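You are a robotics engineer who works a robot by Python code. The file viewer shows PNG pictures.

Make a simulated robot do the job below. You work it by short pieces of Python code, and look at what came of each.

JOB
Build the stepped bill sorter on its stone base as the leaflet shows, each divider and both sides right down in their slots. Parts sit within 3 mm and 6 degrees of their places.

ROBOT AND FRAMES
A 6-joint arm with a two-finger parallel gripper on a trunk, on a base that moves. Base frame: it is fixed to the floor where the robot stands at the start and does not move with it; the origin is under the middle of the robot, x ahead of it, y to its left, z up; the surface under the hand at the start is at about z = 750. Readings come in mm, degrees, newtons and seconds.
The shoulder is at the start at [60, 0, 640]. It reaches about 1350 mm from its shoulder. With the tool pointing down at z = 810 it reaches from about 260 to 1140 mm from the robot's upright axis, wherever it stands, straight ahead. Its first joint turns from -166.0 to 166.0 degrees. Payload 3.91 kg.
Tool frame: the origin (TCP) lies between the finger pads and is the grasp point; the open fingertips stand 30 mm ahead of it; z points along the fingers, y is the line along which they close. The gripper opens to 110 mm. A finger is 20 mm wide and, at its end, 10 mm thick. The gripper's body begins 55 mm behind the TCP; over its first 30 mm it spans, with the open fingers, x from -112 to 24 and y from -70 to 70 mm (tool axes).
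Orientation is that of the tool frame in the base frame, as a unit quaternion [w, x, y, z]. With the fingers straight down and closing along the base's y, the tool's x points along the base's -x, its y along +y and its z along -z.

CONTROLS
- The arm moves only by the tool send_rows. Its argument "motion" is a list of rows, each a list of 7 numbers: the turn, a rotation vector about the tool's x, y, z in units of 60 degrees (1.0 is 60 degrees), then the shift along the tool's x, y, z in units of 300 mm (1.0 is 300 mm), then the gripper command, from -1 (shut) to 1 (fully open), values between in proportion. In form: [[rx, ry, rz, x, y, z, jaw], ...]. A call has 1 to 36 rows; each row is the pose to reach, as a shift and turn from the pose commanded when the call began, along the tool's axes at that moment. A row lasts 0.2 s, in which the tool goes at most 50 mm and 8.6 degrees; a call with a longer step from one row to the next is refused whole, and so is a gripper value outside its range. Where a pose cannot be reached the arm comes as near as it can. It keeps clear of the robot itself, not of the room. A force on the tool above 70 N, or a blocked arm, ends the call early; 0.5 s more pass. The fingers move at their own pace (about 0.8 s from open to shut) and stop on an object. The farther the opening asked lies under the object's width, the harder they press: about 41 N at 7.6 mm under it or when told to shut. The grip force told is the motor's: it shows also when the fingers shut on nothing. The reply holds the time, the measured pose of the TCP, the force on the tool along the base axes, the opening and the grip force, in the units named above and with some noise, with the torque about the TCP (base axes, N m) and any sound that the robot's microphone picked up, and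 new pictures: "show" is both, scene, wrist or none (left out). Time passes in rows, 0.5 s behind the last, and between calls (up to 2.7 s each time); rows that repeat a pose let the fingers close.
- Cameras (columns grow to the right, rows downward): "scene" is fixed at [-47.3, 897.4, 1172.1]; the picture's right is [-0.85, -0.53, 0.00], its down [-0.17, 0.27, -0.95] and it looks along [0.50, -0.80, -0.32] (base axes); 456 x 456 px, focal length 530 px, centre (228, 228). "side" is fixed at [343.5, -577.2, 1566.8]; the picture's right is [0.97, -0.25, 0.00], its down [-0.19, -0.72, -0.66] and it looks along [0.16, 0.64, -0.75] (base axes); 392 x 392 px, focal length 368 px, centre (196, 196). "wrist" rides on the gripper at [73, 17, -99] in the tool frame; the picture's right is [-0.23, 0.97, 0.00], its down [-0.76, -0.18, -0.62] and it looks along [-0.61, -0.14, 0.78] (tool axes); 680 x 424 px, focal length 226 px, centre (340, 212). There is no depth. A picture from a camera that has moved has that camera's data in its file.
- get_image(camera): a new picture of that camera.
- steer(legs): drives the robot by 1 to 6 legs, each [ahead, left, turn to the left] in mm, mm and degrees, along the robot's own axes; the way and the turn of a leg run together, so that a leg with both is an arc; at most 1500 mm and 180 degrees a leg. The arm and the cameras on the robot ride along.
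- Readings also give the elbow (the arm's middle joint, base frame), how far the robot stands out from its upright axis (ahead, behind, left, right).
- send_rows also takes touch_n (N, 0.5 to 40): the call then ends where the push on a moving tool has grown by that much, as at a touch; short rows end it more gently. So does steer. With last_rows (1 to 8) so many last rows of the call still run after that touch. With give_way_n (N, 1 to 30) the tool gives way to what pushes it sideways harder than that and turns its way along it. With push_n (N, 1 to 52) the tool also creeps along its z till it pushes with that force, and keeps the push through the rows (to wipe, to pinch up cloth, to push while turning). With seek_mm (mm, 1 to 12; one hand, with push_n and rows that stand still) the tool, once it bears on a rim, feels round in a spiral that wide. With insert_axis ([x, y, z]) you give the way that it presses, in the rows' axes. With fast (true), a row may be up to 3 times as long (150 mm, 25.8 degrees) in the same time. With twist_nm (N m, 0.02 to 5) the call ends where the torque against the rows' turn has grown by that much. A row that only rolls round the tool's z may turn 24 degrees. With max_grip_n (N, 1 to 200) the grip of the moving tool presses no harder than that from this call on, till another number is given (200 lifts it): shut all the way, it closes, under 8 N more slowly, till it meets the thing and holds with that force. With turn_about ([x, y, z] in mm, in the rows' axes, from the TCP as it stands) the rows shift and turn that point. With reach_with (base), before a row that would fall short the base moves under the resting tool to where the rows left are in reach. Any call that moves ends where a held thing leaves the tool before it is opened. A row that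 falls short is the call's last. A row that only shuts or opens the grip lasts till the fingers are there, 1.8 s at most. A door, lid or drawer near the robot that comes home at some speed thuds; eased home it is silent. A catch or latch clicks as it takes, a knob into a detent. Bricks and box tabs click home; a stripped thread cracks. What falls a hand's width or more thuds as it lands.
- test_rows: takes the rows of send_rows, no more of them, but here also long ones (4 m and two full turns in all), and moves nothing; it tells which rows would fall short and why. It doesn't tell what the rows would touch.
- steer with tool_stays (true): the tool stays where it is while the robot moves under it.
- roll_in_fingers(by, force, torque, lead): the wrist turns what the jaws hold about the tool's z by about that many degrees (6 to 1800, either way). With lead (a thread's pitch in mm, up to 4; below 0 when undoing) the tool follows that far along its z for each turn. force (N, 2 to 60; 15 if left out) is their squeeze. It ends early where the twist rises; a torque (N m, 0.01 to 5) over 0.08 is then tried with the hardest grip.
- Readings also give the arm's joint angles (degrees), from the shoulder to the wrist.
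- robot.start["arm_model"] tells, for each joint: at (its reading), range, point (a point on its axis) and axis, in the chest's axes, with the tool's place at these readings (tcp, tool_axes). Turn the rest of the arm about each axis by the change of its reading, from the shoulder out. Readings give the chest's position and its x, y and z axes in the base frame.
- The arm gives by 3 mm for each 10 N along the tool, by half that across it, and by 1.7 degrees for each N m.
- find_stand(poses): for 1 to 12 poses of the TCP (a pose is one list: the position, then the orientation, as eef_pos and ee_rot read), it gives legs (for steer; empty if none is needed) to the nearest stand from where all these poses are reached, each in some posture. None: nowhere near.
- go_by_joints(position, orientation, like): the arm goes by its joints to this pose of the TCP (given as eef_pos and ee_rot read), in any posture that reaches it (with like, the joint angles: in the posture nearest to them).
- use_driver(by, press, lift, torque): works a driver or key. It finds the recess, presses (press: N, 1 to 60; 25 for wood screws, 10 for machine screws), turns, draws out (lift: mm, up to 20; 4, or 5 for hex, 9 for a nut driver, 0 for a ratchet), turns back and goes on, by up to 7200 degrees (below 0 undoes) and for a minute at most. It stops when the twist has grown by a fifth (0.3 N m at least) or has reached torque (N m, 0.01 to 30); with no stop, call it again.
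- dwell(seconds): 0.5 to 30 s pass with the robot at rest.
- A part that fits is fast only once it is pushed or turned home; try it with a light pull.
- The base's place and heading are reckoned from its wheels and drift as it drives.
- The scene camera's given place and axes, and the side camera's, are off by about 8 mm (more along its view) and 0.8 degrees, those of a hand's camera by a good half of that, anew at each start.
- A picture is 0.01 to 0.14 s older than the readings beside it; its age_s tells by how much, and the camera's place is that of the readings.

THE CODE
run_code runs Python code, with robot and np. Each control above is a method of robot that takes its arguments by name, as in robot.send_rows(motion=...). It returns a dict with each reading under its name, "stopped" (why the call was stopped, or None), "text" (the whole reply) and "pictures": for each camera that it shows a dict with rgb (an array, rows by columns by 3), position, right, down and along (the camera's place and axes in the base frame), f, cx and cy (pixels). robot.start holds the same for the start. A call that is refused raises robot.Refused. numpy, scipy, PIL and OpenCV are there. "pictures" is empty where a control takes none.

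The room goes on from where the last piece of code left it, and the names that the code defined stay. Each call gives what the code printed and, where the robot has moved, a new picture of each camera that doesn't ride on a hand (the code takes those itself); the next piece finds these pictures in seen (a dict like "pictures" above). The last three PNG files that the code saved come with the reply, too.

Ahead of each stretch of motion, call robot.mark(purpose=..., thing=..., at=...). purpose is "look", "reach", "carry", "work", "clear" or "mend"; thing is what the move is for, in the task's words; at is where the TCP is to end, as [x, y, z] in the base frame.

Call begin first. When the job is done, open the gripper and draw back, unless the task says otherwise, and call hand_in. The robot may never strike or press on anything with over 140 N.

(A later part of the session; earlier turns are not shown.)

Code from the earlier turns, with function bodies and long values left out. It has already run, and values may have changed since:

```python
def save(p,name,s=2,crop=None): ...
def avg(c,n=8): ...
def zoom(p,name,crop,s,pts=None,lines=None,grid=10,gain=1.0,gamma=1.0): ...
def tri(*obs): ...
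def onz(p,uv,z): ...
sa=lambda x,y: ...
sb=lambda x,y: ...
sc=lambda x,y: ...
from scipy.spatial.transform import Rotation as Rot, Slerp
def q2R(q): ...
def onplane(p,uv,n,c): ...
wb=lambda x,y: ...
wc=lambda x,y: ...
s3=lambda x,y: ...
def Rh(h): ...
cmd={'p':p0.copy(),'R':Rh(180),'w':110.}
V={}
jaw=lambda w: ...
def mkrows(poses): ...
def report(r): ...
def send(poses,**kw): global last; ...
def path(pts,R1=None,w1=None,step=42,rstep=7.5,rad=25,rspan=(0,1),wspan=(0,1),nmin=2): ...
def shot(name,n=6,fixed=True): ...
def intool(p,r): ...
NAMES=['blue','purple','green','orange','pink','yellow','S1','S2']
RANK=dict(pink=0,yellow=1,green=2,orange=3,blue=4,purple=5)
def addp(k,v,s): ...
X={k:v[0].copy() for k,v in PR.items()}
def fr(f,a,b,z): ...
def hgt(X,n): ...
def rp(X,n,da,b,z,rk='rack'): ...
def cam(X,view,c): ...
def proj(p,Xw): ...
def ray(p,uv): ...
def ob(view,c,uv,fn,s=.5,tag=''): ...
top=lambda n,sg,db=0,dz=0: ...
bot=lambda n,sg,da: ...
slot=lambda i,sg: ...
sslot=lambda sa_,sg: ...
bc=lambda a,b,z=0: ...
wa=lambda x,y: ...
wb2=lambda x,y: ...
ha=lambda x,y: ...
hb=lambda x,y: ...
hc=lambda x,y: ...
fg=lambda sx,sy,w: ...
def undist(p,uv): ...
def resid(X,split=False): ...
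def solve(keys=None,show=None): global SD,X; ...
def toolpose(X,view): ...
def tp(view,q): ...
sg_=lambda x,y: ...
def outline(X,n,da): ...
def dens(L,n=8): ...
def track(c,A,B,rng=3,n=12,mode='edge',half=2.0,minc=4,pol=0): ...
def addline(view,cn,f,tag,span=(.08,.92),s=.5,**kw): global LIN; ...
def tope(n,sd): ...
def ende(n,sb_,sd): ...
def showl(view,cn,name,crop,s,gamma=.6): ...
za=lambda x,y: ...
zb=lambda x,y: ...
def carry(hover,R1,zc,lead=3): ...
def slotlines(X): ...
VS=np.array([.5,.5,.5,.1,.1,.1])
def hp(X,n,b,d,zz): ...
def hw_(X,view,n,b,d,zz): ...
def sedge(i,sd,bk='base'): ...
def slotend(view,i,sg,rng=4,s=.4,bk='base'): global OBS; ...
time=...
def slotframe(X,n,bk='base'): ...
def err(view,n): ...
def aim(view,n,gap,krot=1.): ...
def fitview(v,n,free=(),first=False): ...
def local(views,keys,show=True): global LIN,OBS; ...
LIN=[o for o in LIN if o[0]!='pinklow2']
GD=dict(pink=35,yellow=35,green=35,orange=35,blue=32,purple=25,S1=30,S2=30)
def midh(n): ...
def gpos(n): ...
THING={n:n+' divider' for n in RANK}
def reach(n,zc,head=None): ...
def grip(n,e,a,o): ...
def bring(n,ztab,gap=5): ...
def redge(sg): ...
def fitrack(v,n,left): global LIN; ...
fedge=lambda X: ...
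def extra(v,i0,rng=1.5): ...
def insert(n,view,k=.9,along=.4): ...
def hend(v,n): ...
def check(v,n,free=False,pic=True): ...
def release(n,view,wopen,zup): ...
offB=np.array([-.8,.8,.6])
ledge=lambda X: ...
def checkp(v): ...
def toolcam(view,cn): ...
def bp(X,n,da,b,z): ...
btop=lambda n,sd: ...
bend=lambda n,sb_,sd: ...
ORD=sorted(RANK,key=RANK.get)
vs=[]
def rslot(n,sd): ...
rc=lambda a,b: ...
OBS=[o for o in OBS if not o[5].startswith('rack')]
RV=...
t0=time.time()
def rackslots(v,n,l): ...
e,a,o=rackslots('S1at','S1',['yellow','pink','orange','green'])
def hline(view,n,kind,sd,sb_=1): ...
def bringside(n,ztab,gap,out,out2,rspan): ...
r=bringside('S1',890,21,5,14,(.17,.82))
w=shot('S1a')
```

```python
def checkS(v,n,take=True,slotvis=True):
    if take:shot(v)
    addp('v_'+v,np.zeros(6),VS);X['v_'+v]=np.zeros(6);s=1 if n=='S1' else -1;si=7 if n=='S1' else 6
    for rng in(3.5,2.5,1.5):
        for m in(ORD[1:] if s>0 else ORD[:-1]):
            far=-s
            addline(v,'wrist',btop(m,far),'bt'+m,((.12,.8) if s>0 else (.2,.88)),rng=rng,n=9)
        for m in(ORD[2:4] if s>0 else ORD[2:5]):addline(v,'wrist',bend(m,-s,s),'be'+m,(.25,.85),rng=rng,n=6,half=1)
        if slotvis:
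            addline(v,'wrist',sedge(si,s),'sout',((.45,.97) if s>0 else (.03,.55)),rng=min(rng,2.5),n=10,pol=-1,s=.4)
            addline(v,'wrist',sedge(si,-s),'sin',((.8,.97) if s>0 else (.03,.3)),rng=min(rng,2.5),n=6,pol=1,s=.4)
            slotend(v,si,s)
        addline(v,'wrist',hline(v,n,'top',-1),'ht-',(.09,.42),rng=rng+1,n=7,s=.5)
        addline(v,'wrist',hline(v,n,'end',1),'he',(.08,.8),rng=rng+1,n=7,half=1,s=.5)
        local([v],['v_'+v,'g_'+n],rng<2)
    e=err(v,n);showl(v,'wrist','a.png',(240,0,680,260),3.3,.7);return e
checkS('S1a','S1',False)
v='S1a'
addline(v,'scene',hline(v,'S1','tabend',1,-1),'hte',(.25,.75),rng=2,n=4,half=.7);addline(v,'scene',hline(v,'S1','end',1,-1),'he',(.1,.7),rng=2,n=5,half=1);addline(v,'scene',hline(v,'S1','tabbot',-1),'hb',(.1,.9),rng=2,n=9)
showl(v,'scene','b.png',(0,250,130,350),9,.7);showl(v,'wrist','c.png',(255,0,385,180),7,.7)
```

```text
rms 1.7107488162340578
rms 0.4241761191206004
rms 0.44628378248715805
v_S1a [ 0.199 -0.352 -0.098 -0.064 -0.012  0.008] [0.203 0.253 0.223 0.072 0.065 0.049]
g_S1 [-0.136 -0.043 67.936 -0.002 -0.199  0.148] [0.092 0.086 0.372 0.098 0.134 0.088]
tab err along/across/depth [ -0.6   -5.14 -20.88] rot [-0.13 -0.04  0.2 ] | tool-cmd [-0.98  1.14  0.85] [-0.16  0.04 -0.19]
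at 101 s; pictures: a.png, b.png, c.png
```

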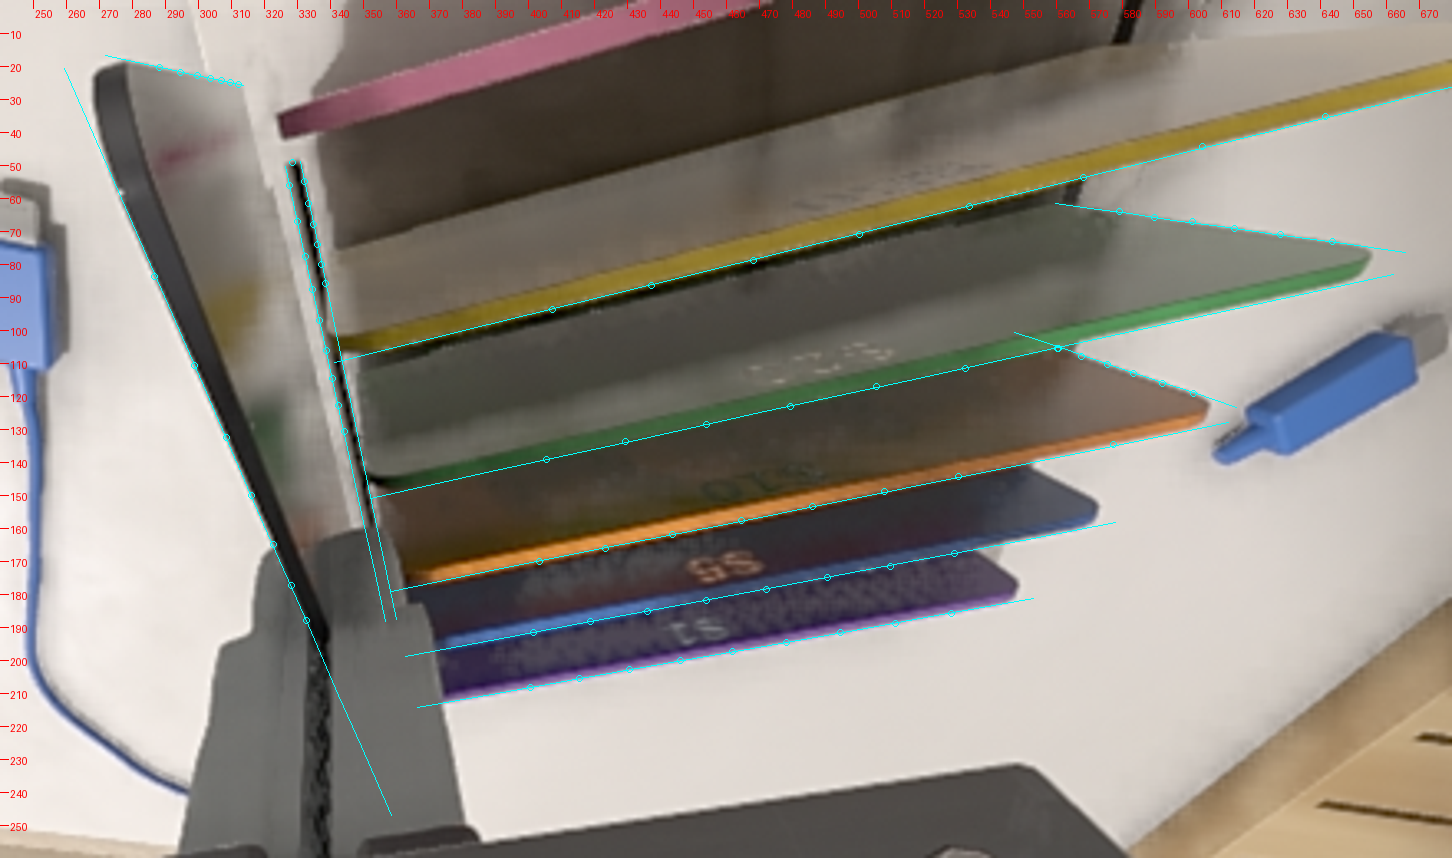

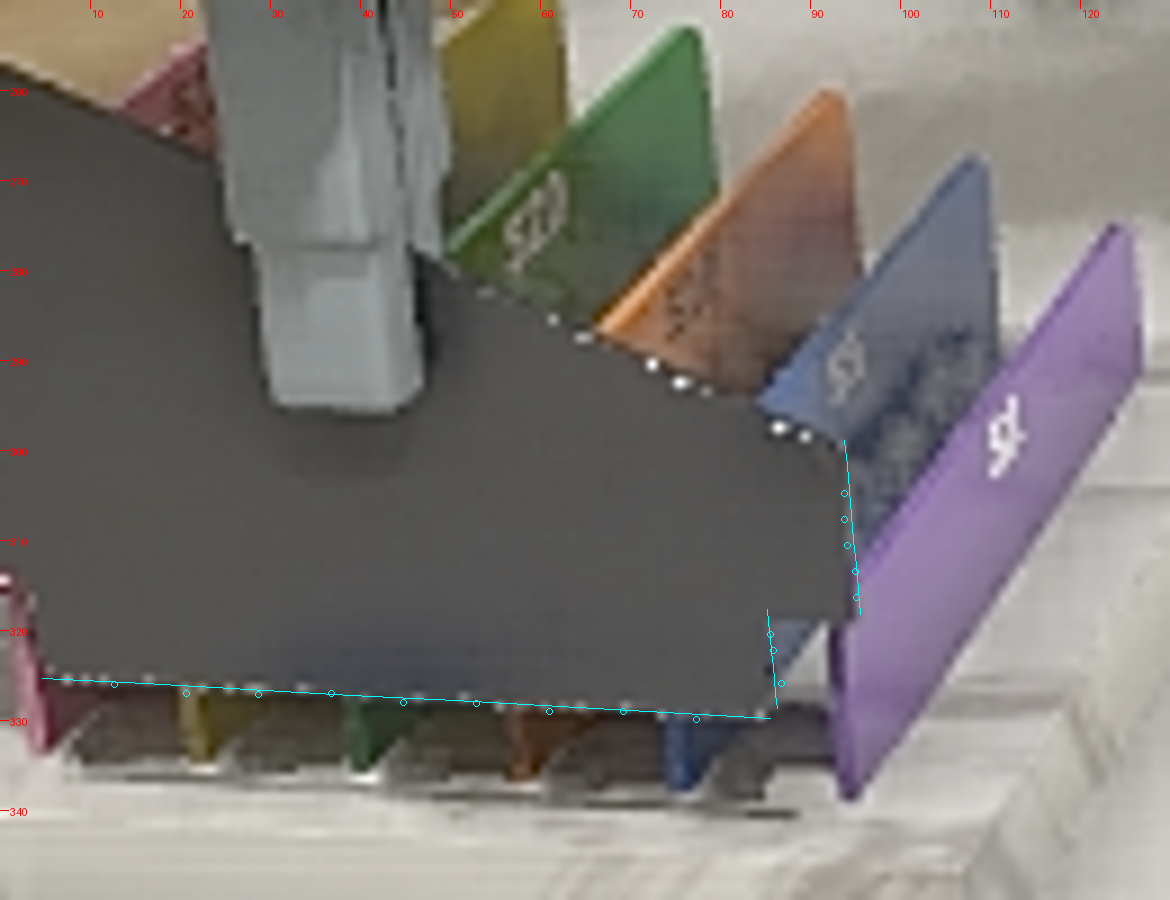

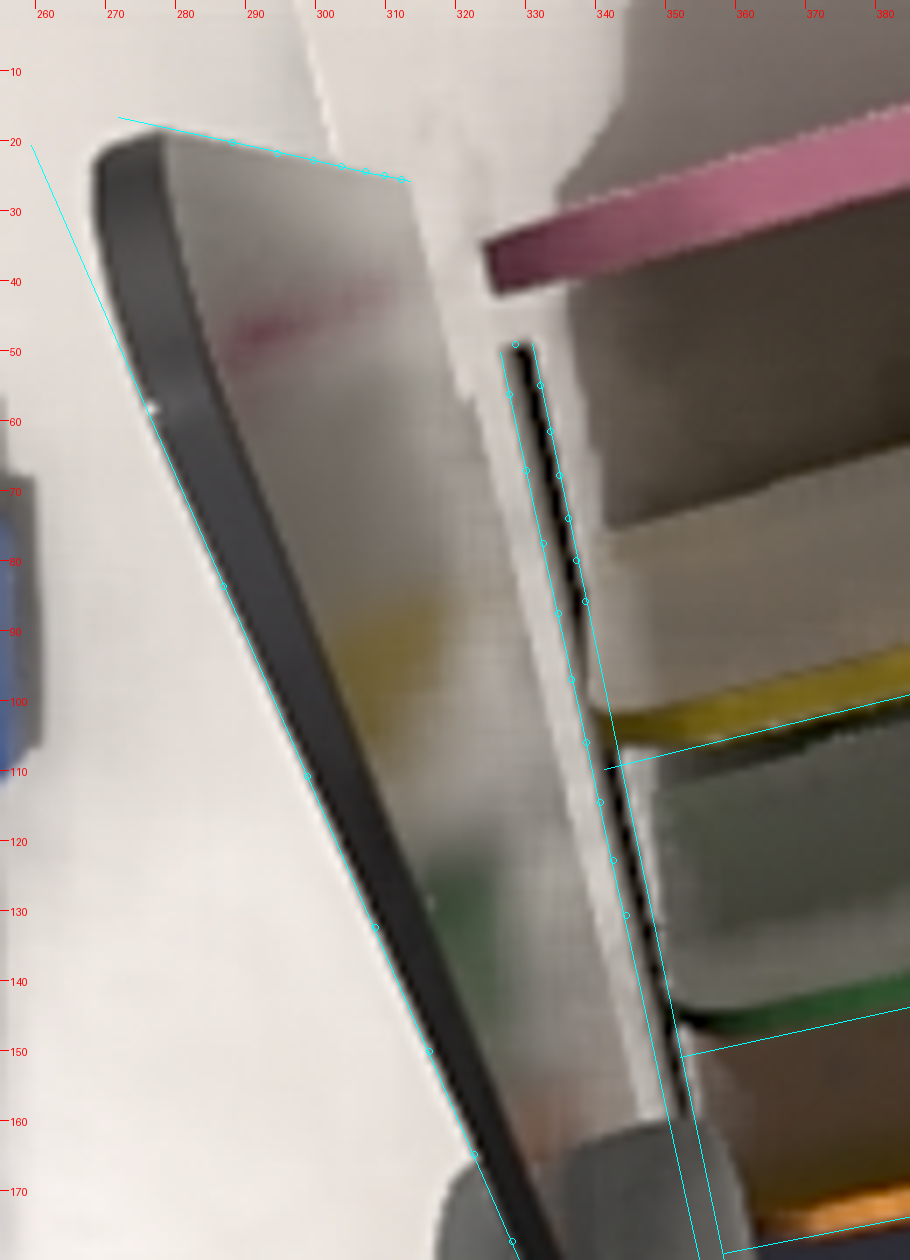

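```python
def tipl(m,s,dz=5.2):return lambda X:tuple(bp(X,m,d,s*(X['hw'][0]-.05),hgt(X,m)-dz) for d in(-1.5,1.5))
pt=addline('S1a','wrist',tipl('pink',1),'tip',(.25,.75),rng=3,n=3,half=.8,s=.5)
print([r_ for l,r_ in zip(LIN,resid(X,True)[len(OBS):]) if l[5]=='tip'])
local(vs+['S1a'],['b_'+n for n in ORD]+['v_S1a','g_S1']);err('S1a','S1')
p1,R1=aim('S1a','S1',3.2,krot=np.array([.5,.5,.5]));p1=p1-R1[:,0]*.4-R1[:,1]*.3
p=cmd['p'];d=p1-p
r=send([(p+d*[kx,kx,kz],R1,0) for kx,kz in[(.35,.15),(.7,.4),(.92,.65),(1,.87),(1,1)]],touch_n=5)
print(r['stopped'])
checkS('S1b','S1',slotvis=False)
addline('S1b','wrist',tipl('pink',1),'tip',(.25,.75),rng=3,n=3,half=.8,s=.5);local(['S1b'],['v_S1b','g_S1']);err('S1b','S1')
showl('S1b','wrist','c.png',(255,0,385,180),7,.7);zoom(V['S1b']['scene'],'b.png',(0,250,130,355),8,gamma=.7)
```

```text
[array([ 0.2, -0.2,  0. ])]
rms 0.4368299575521681
b_pink [-0.021  0.355 -0.059] [0.147 0.041 0.094]
b_yellow [-0.052  0.102  0.031] [0.147 0.043 0.107]
b_green [-0.012 -0.443 -0.142] [0.13  0.039 0.114]
b_orange [-0.171 -0.275 -0.131] [0.131 0.039 0.141]
b_blue [-0.001 -0.025  0.257] [0.145 0.061 0.198]
b_purple [0.017 0.    0.276] [0.144 0.35  0.423]
v_S1a [ 0.158 -0.33  -0.175 -0.068 -0.029 -0.002] [0.183 0.186 0.2   0.059 0.064 0.043]
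g_S1 [-0.097 -0.103 68.274  0.016 -0.18   0.13 ] [0.089 0.074 0.249 0.094 0.122 0.086]
tab err along/across/depth [ -0.52  -5.24 -20.44] rot [-0.12 -0.01  0.19] | tool-cmd [-1.    1.17  0.75] [-0.16  0.02 -0.2 ]
t 102.1 stop None pos [532.3, 465.5, 864.5] d [-0.17  1.18  0.8 ] drot [-0.28  0.19 -0.16] F [0.5, -0.1, 0.1] M [-0.02, 0.02, 0.03] w 1.8 40.7 {"joints allow a turn about the tool's z of": [330.0, -10.0]}
None
rms 0.420664564932383
rms 0.37469038768345214
rms 0.3750854968583352
v_S1b [-0.265 -0.803  0.285 -0.081 -0.078 -0.049] [0.227 0.337 0.304 0.079 0.069 0.062]
g_S1 [-0.14  -0.045 67.925 -0.002 -0.202  0.147] [0.092 0.086 0.371 0.098 0.134 0.088]
tab err along/across/depth [-0.22  0.85 -3.79] rot [-0.22 -0.08  0.17] | tool-cmd [-0.32  0.56  1.  ] [-0.31  0.   -0.25]
rms 0.36828382827764283
v_S1b [-0.265 -0.803  0.285 -0.081 -0.078 -0.049] [0.16  0.162 0.263 0.079 0.063 0.057]
g_S1 [-0.14  -0.045 67.925 -0.002 -0.202  0.147] [0.092 0.086 0.371 0.098 0.134 0.088]
tab err along/across/depth [-0.22  0.85 -3.79] rot [-0.22 -0.08  0.17] | tool-cmd [-0.32  0.56  1.  ] [-0.31  0.   -0.25]
at 102 s; pictures: scene, side, a.png, c.png, b.png
```

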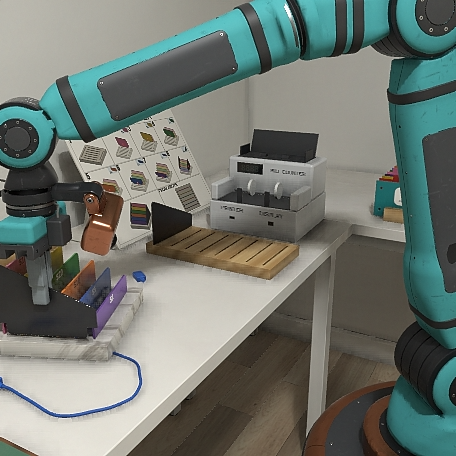

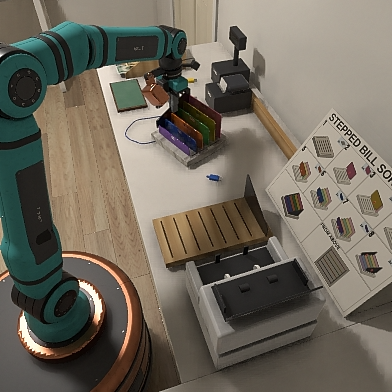

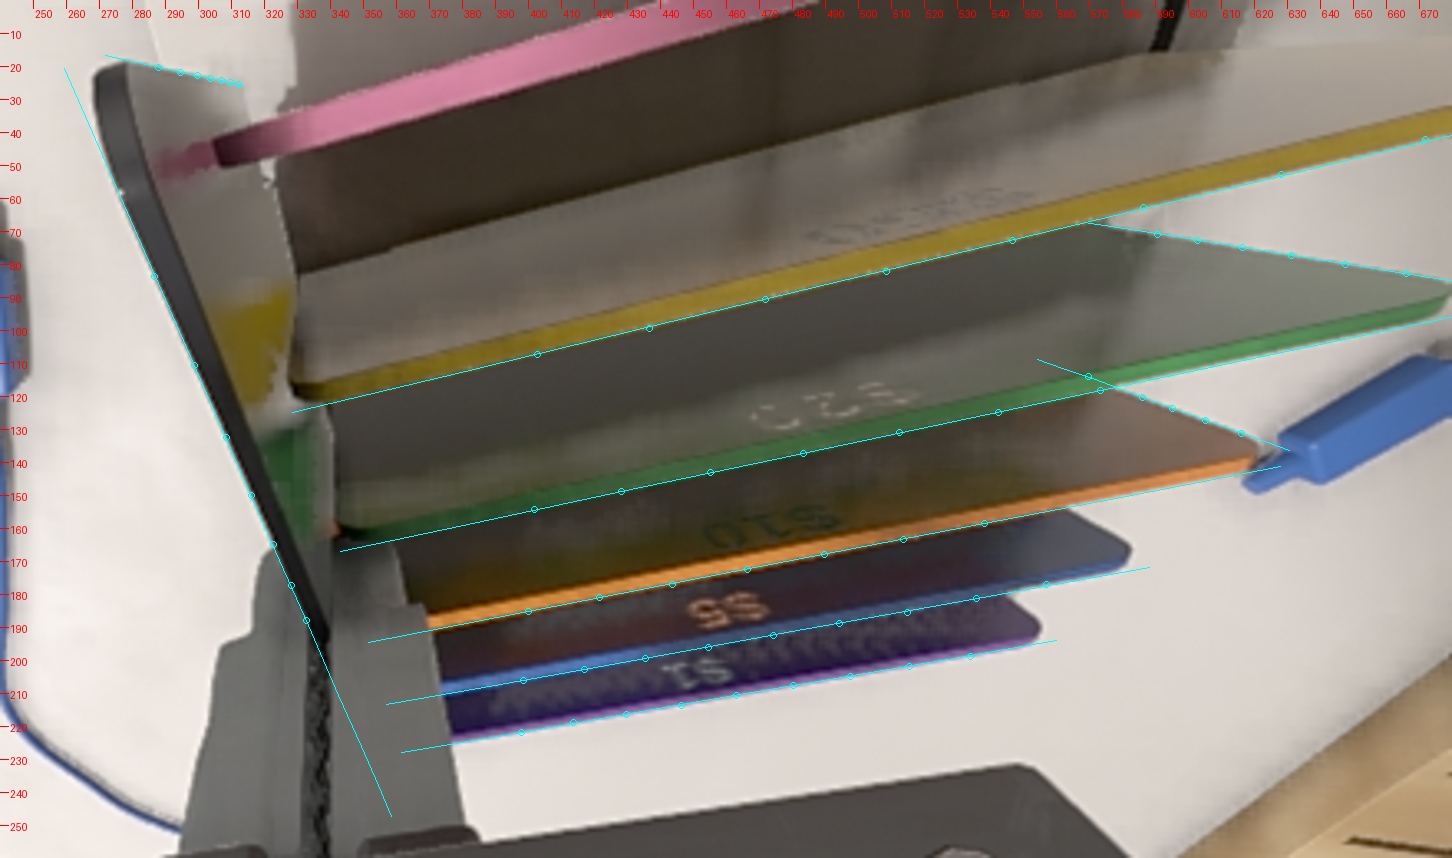

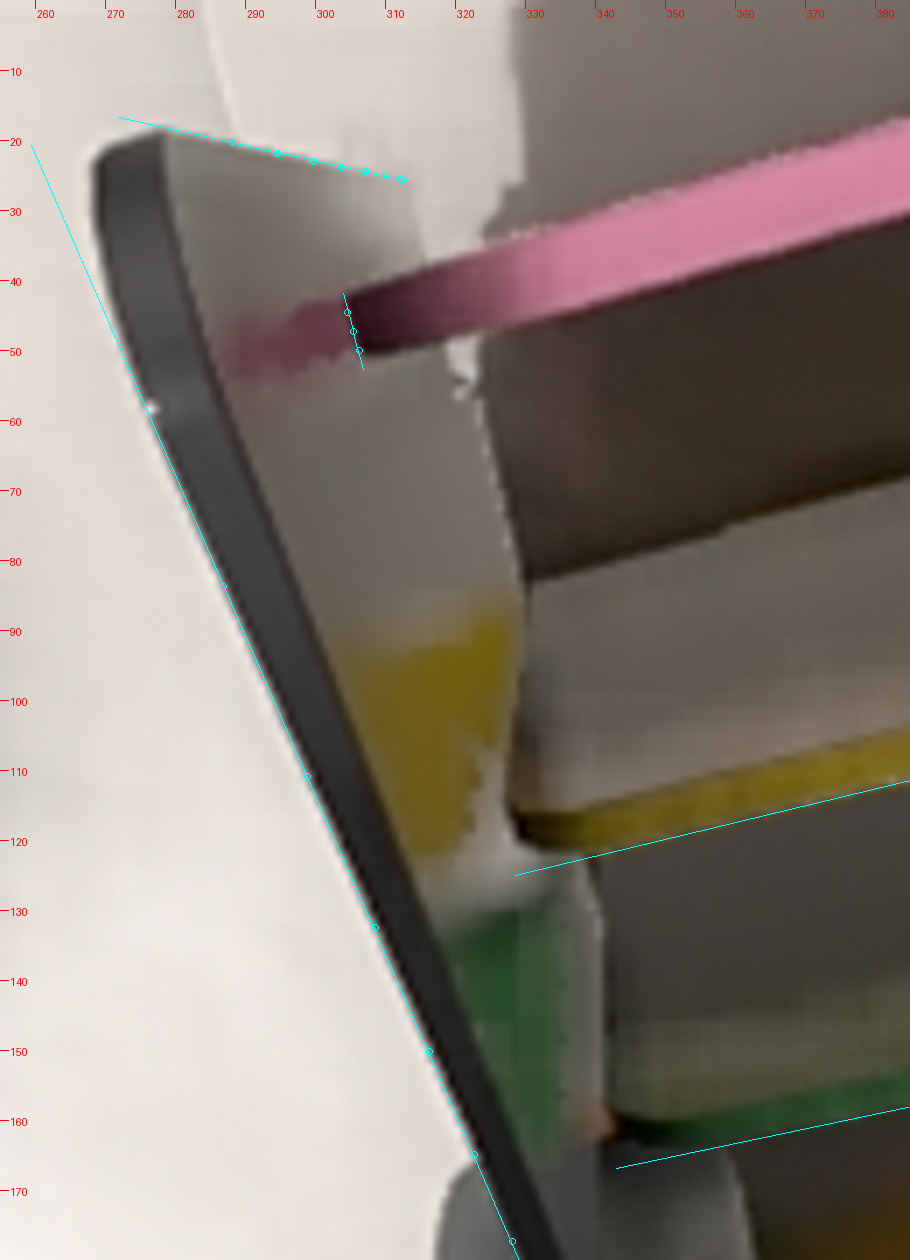

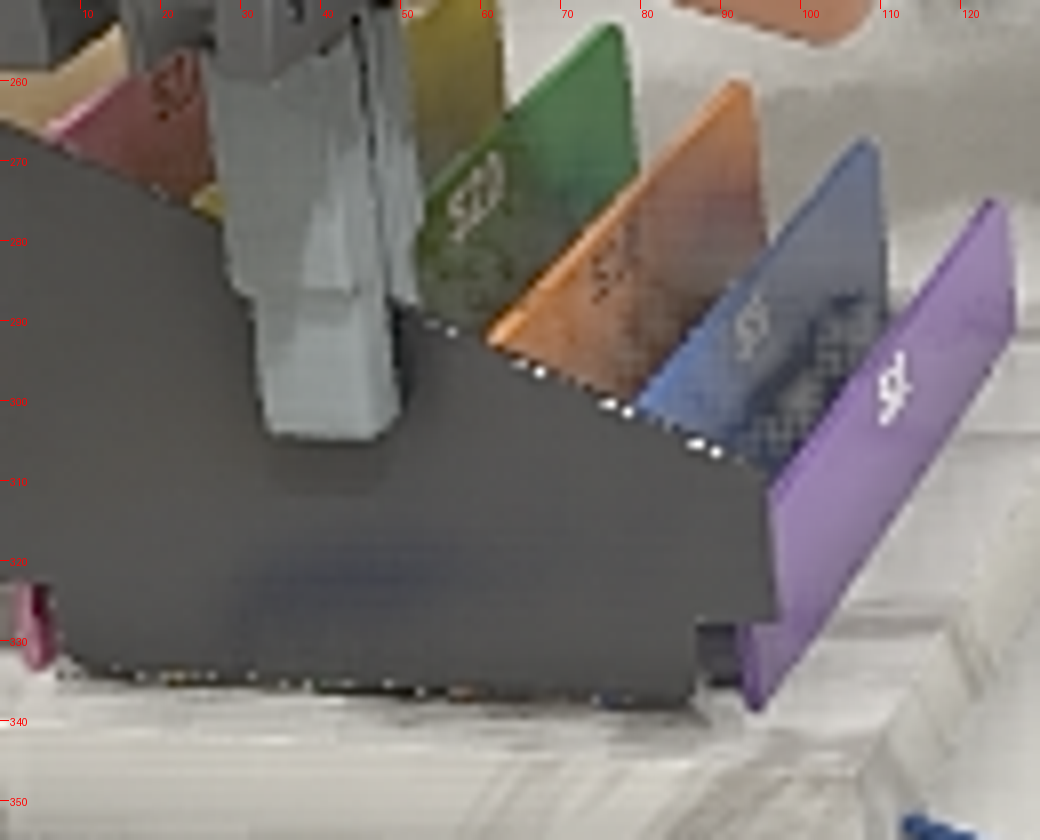

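```python
ok=insert('S1','S1b',k=.9,along=0)
checkS('S1c','S1',slotvis=False)
addline('S1c','wrist',tipl('pink',1),'tip',(.25,.75),rng=3,n=3,half=.8,s=.5);local(['S1c'],['v_S1c','g_S1']);err('S1c','S1')
zoom(V['S1c']['scene'],'b.png',(0,250,130,355),8,gamma=.7)
```

```text
t 104.4 stop None pos [530.8, 465.4, 842.6] d [-1.53  0.5   0.69] drot [-0.17  0.11 -0.04] F [0.3, -0.2, 3.9] M [-0.07, -0.01, -0.03] w 1.8 41.5 {"joints allow a turn about the tool's z of": [330.0, -10.0]}
t 105.0 stop None pos [530.8, 465.4, 842.5] d [-1.53  0.5   6.09] drot [-0.17  0.11 -0.04] F [0.2, -1.2, 16.1] M [-0.11, 0.04, -0.05] w 1.8 41.1 {"joints allow a turn about the tool's z of": [330.0, -10.0]}
rms 0.556870144506413
rms 0.8537273538961034
rms 0.48964102341514354
v_S1c [ 0.096 -1.349  0.368 -0.077 -0.165  0.116] [0.215 0.35  0.284 0.078 0.068 0.064]
g_S1 [-0.097 -0.038 67.971  0.002 -0.242  0.153] [0.093 0.086 0.373 0.098 0.151 0.088]
tab err along/across/depth [-0.22 -0.68 16.96] rot [-0.16 -0.03 -0.2 ] | tool-cmd [-0.93  1.22  7.58] [-0.37 -0.07  0.02]
rms 0.48964011380994515
v_S1c [ 0.096 -1.349  0.368 -0.077 -0.165  0.116] [0.215 0.35  0.284 0.078 0.068 0.064]
g_S1 [-0.097 -0.038 67.971  0.002 -0.242  0.153] [0.093 0.086 0.373 0.098 0.151 0.088]
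tab err along/across/depth [-0.22 -0.68 16.96] rot [-0.16 -0.03 -0.2 ] | tool-cmd [-0.93  1.22  7.58] [-0.37 -0.07  0.02]
at 105 s; pictures: scene, side, a.png, b.png
```

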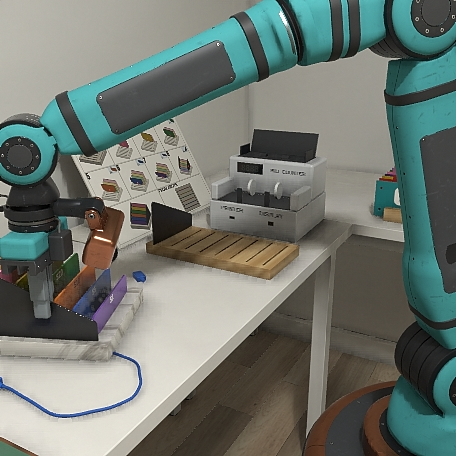

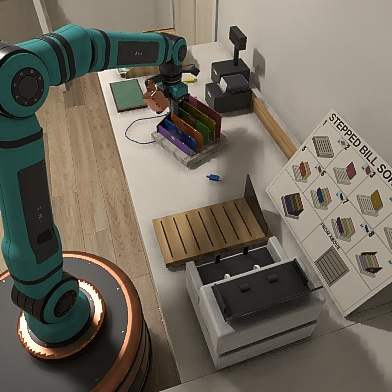

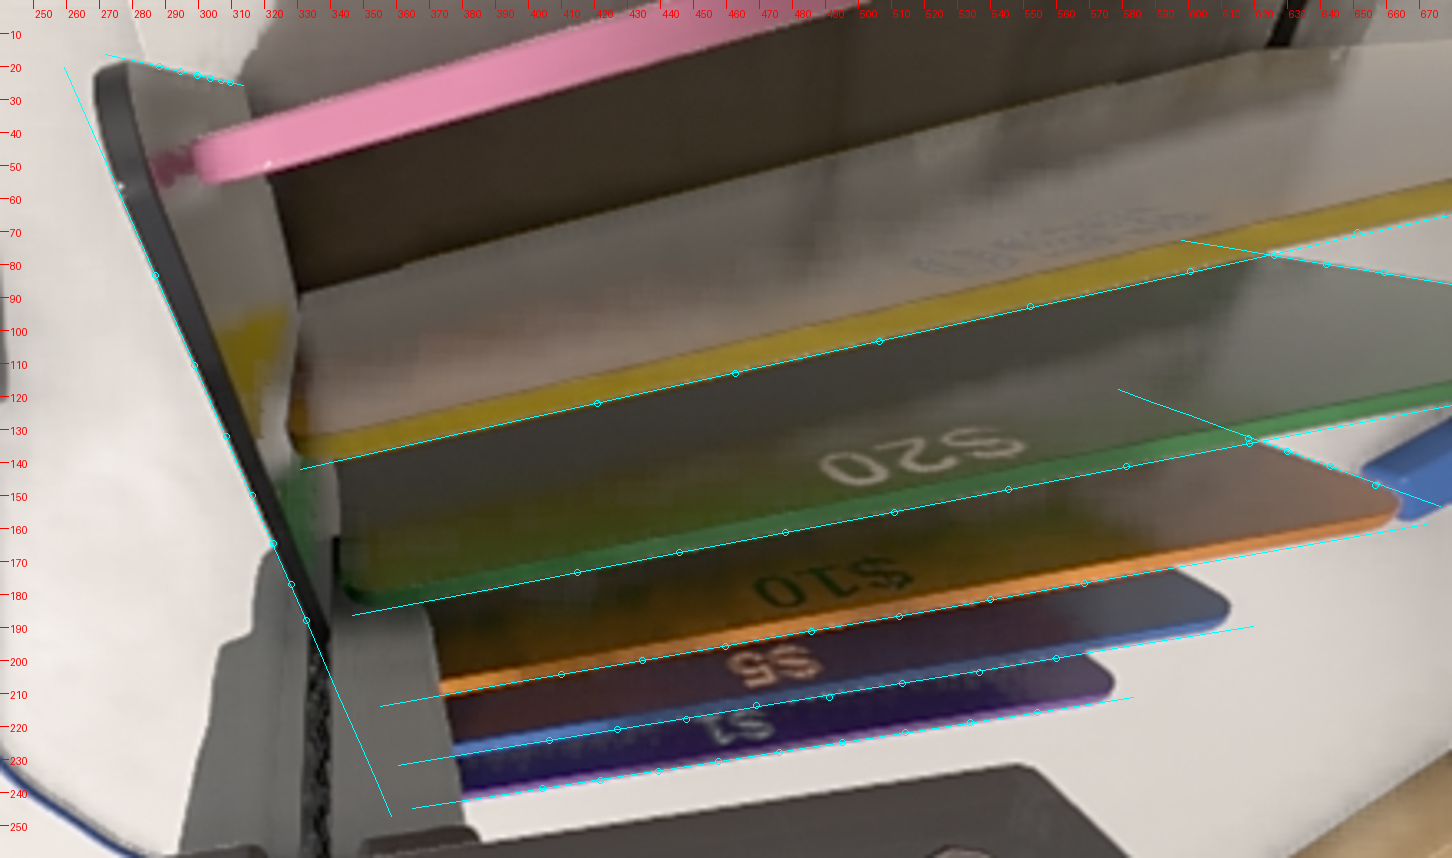

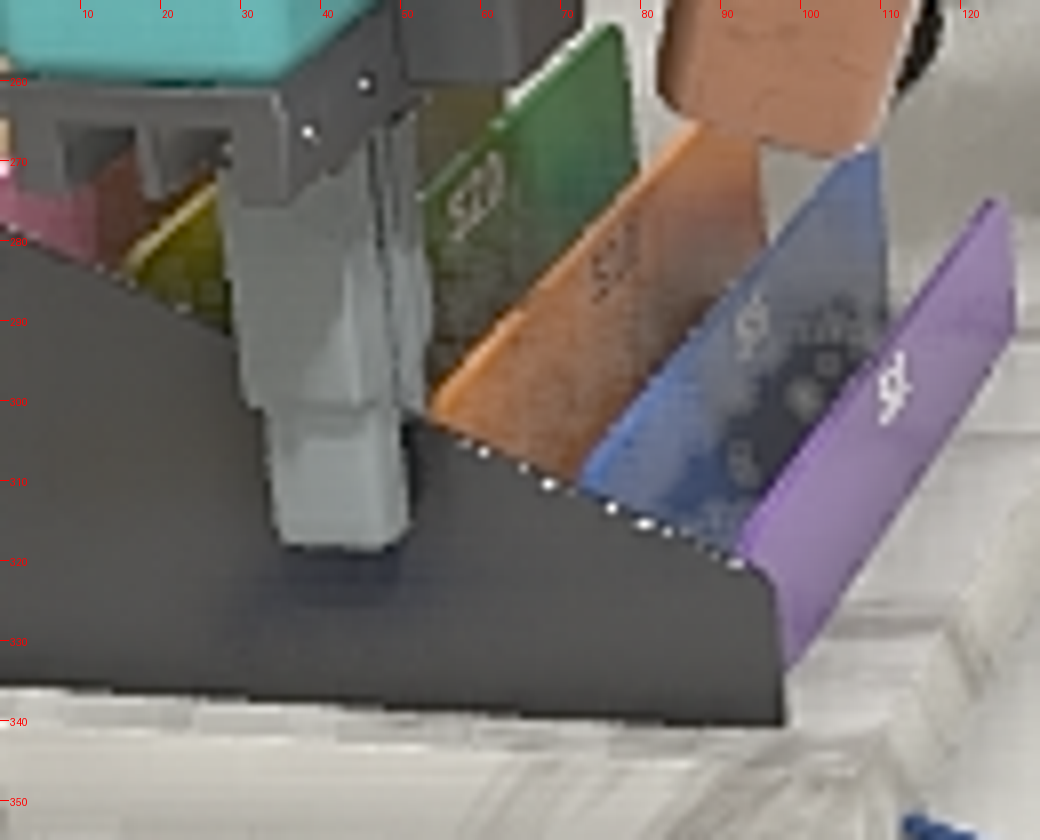

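```python
offR=np.array([-1.4,.2,.5])
release('S1','S1c',18,915)
reach('S2',938)
w=shot('S2at');e,a,o=fitrack('S2at','S2',['S2'])
e,a,o=rackslots('S2at','S2',['S1','yellow','pink','orange'])
showl('S2at','wrist','a.png',(100,0,680,290),2.6);zoom(V['S2at']['scene'],'b.png',(0,150,220,365),5,gamma=.7)
```

```text
t 107.3 stop None pos [531.9, 464.9, 915.7] d [-0.46  0.18  0.7 ] drot [-0.2   0.22 -0.04] F [0.0, 0.4, 0.6] M [0.03, 0.02, 0.05] w 17.8 0.0 {"joints allow a turn about the tool's z of": [330.0, -10.0]}
t 113.3 stop None pos [656.4, 8.8, 842.5] d [-2.48  1.71  0.18] drot [-0.08  0.08 -0.02] F [0.2, 0.5, 0.0] M [-0.04, 0.02, 0.01] w 24.2 0.1 {"joints allow a turn about the tool's z of": [260.0, -80.0]}
[1, 1, 1, 1, -16] [-0.45 -0.54 -0.04 -0.07  0.04  0.01] (np.float64(0.35936104281712483), 10)
grasp point in tool [-0.43 -1.02 -0.24] shoulder [-0.7  -1.3  68.96] rot [ 0.1  -0.22 -0.03] tool-cmd [-2.39 -0.28  0.27]
rms 0.2548871930953053
rms 0.24481830993076867
v_S2at [-0.368 -0.315  0.667 -0.011  0.094  0.041] [0.224 0.343 0.261 0.084 0.079 0.066]
o_S2 [-0.002  0.189 -0.055] [0.176 0.325 0.252]
grasp point in tool [-0.46 -1.17  0.52] shoulder [-0.66 -1.42 69.72] rot [ 0.15 -0.16  0.  ] tool-cmd [-2.44  0.03  1.03]
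at 113 s; pictures: scene, side, a.png, b.png
```

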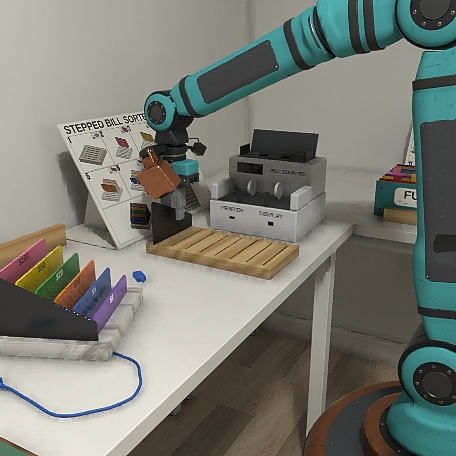

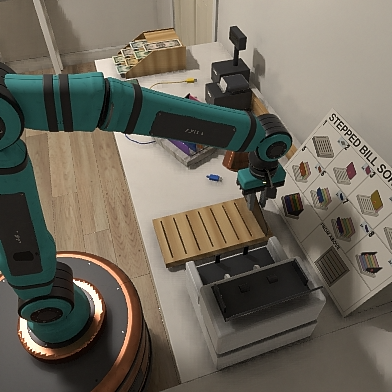

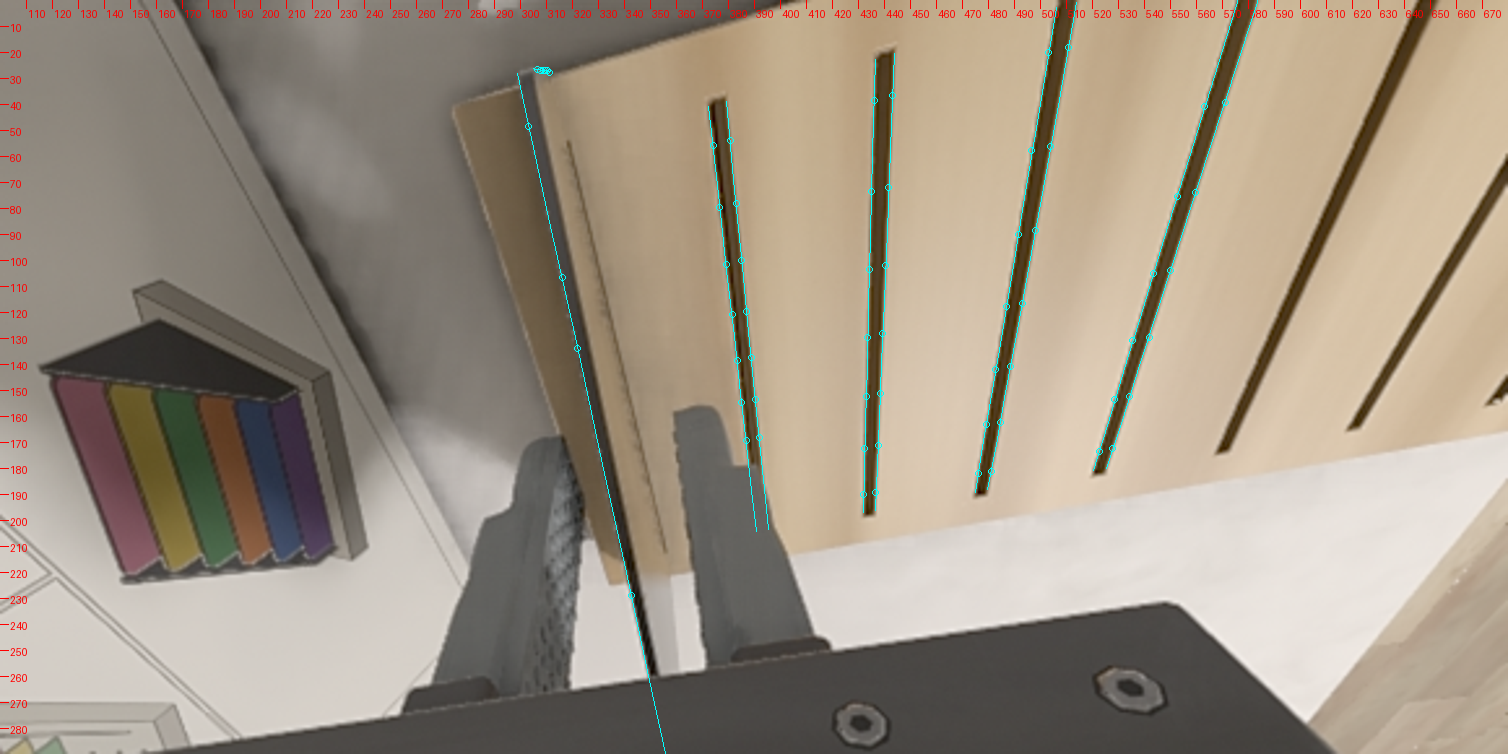

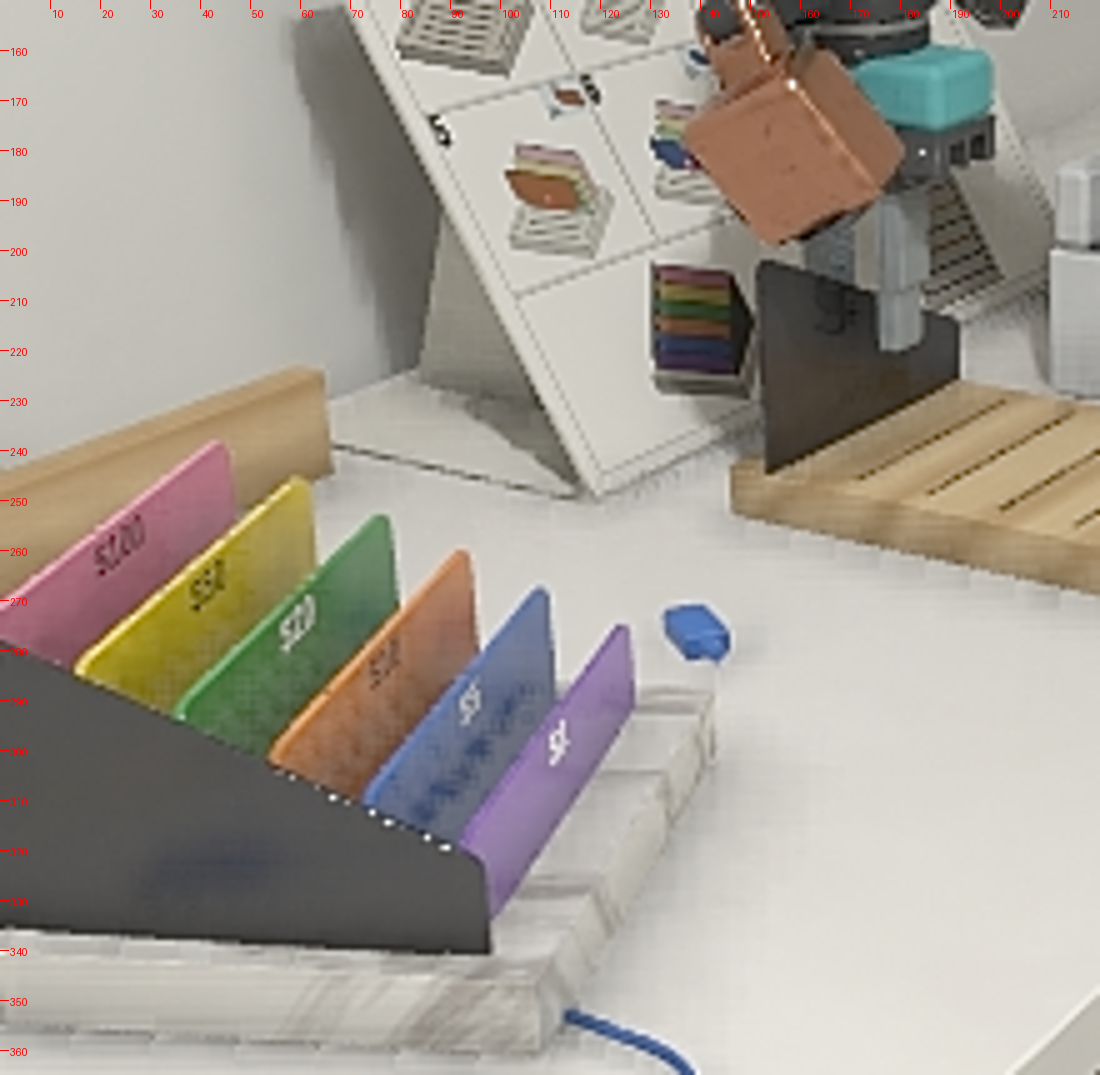

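```python
grip('S2',e+[.5,0,0],a,o)
r=bringside('S2',822,21,5,16,(.12,.8));print(r['joint angles'])
checkS('S2a','S2');showl('S2a','wrist','c.png',(255,0,385,180),7,.7);zoom(V['S2a']['side'],'b.png',(140,90,250,185),9,gamma=.7)
```

```text
t 113.9 stop None pos [657.8, 7.9, 843.1] d [-2.25  0.78  0.78] drot [-0.16 -0.   -0.02] F [0.3, 0.6, 0.4] M [-0.02, -0.01, 0.0] w 2.1 40.7 {"joints allow a turn about the tool's z of": [260.0, -80.0]}
18 every row is in reach
t 118.8 stop None pos [608.4, 310.5, 882.5] d [ 1.26  0.62 -0.6 ] drot [-0.12  0.16 -0.06] F [-0.7, 0.9, -0.3] M [0.01, 0.02, -0.01] w 2.1 40.8 {"joints allow a turn about the tool's z of": [160.0, -170.0]}
[-29.6, 4.7, 0.0, 104.5, 0.0, 70.9, 3.6]
rms 1.6949121567255938
rms 1.730999724131545
rms 0.32047459371967685
v_S2a [-0.052  1.122  1.103  0.216 -0.008 -0.003] [0.266 0.271 0.238 0.077 0.085 0.068]
g_S2 [-0.456 -0.001 70.016 -0.04  -0.082  0.187] [0.256 0.081 0.465 0.096 0.232 0.089]
tab err along/across/depth [ -0.62  -3.49 -19.77] rot [-0.19  0.17  0.15] | tool-cmd [-0.27  2.31 -0.34] [ 0.09  0.15 -0.1 ]
at 119 s; pictures: scene, side, a.png, c.png, b.png
```

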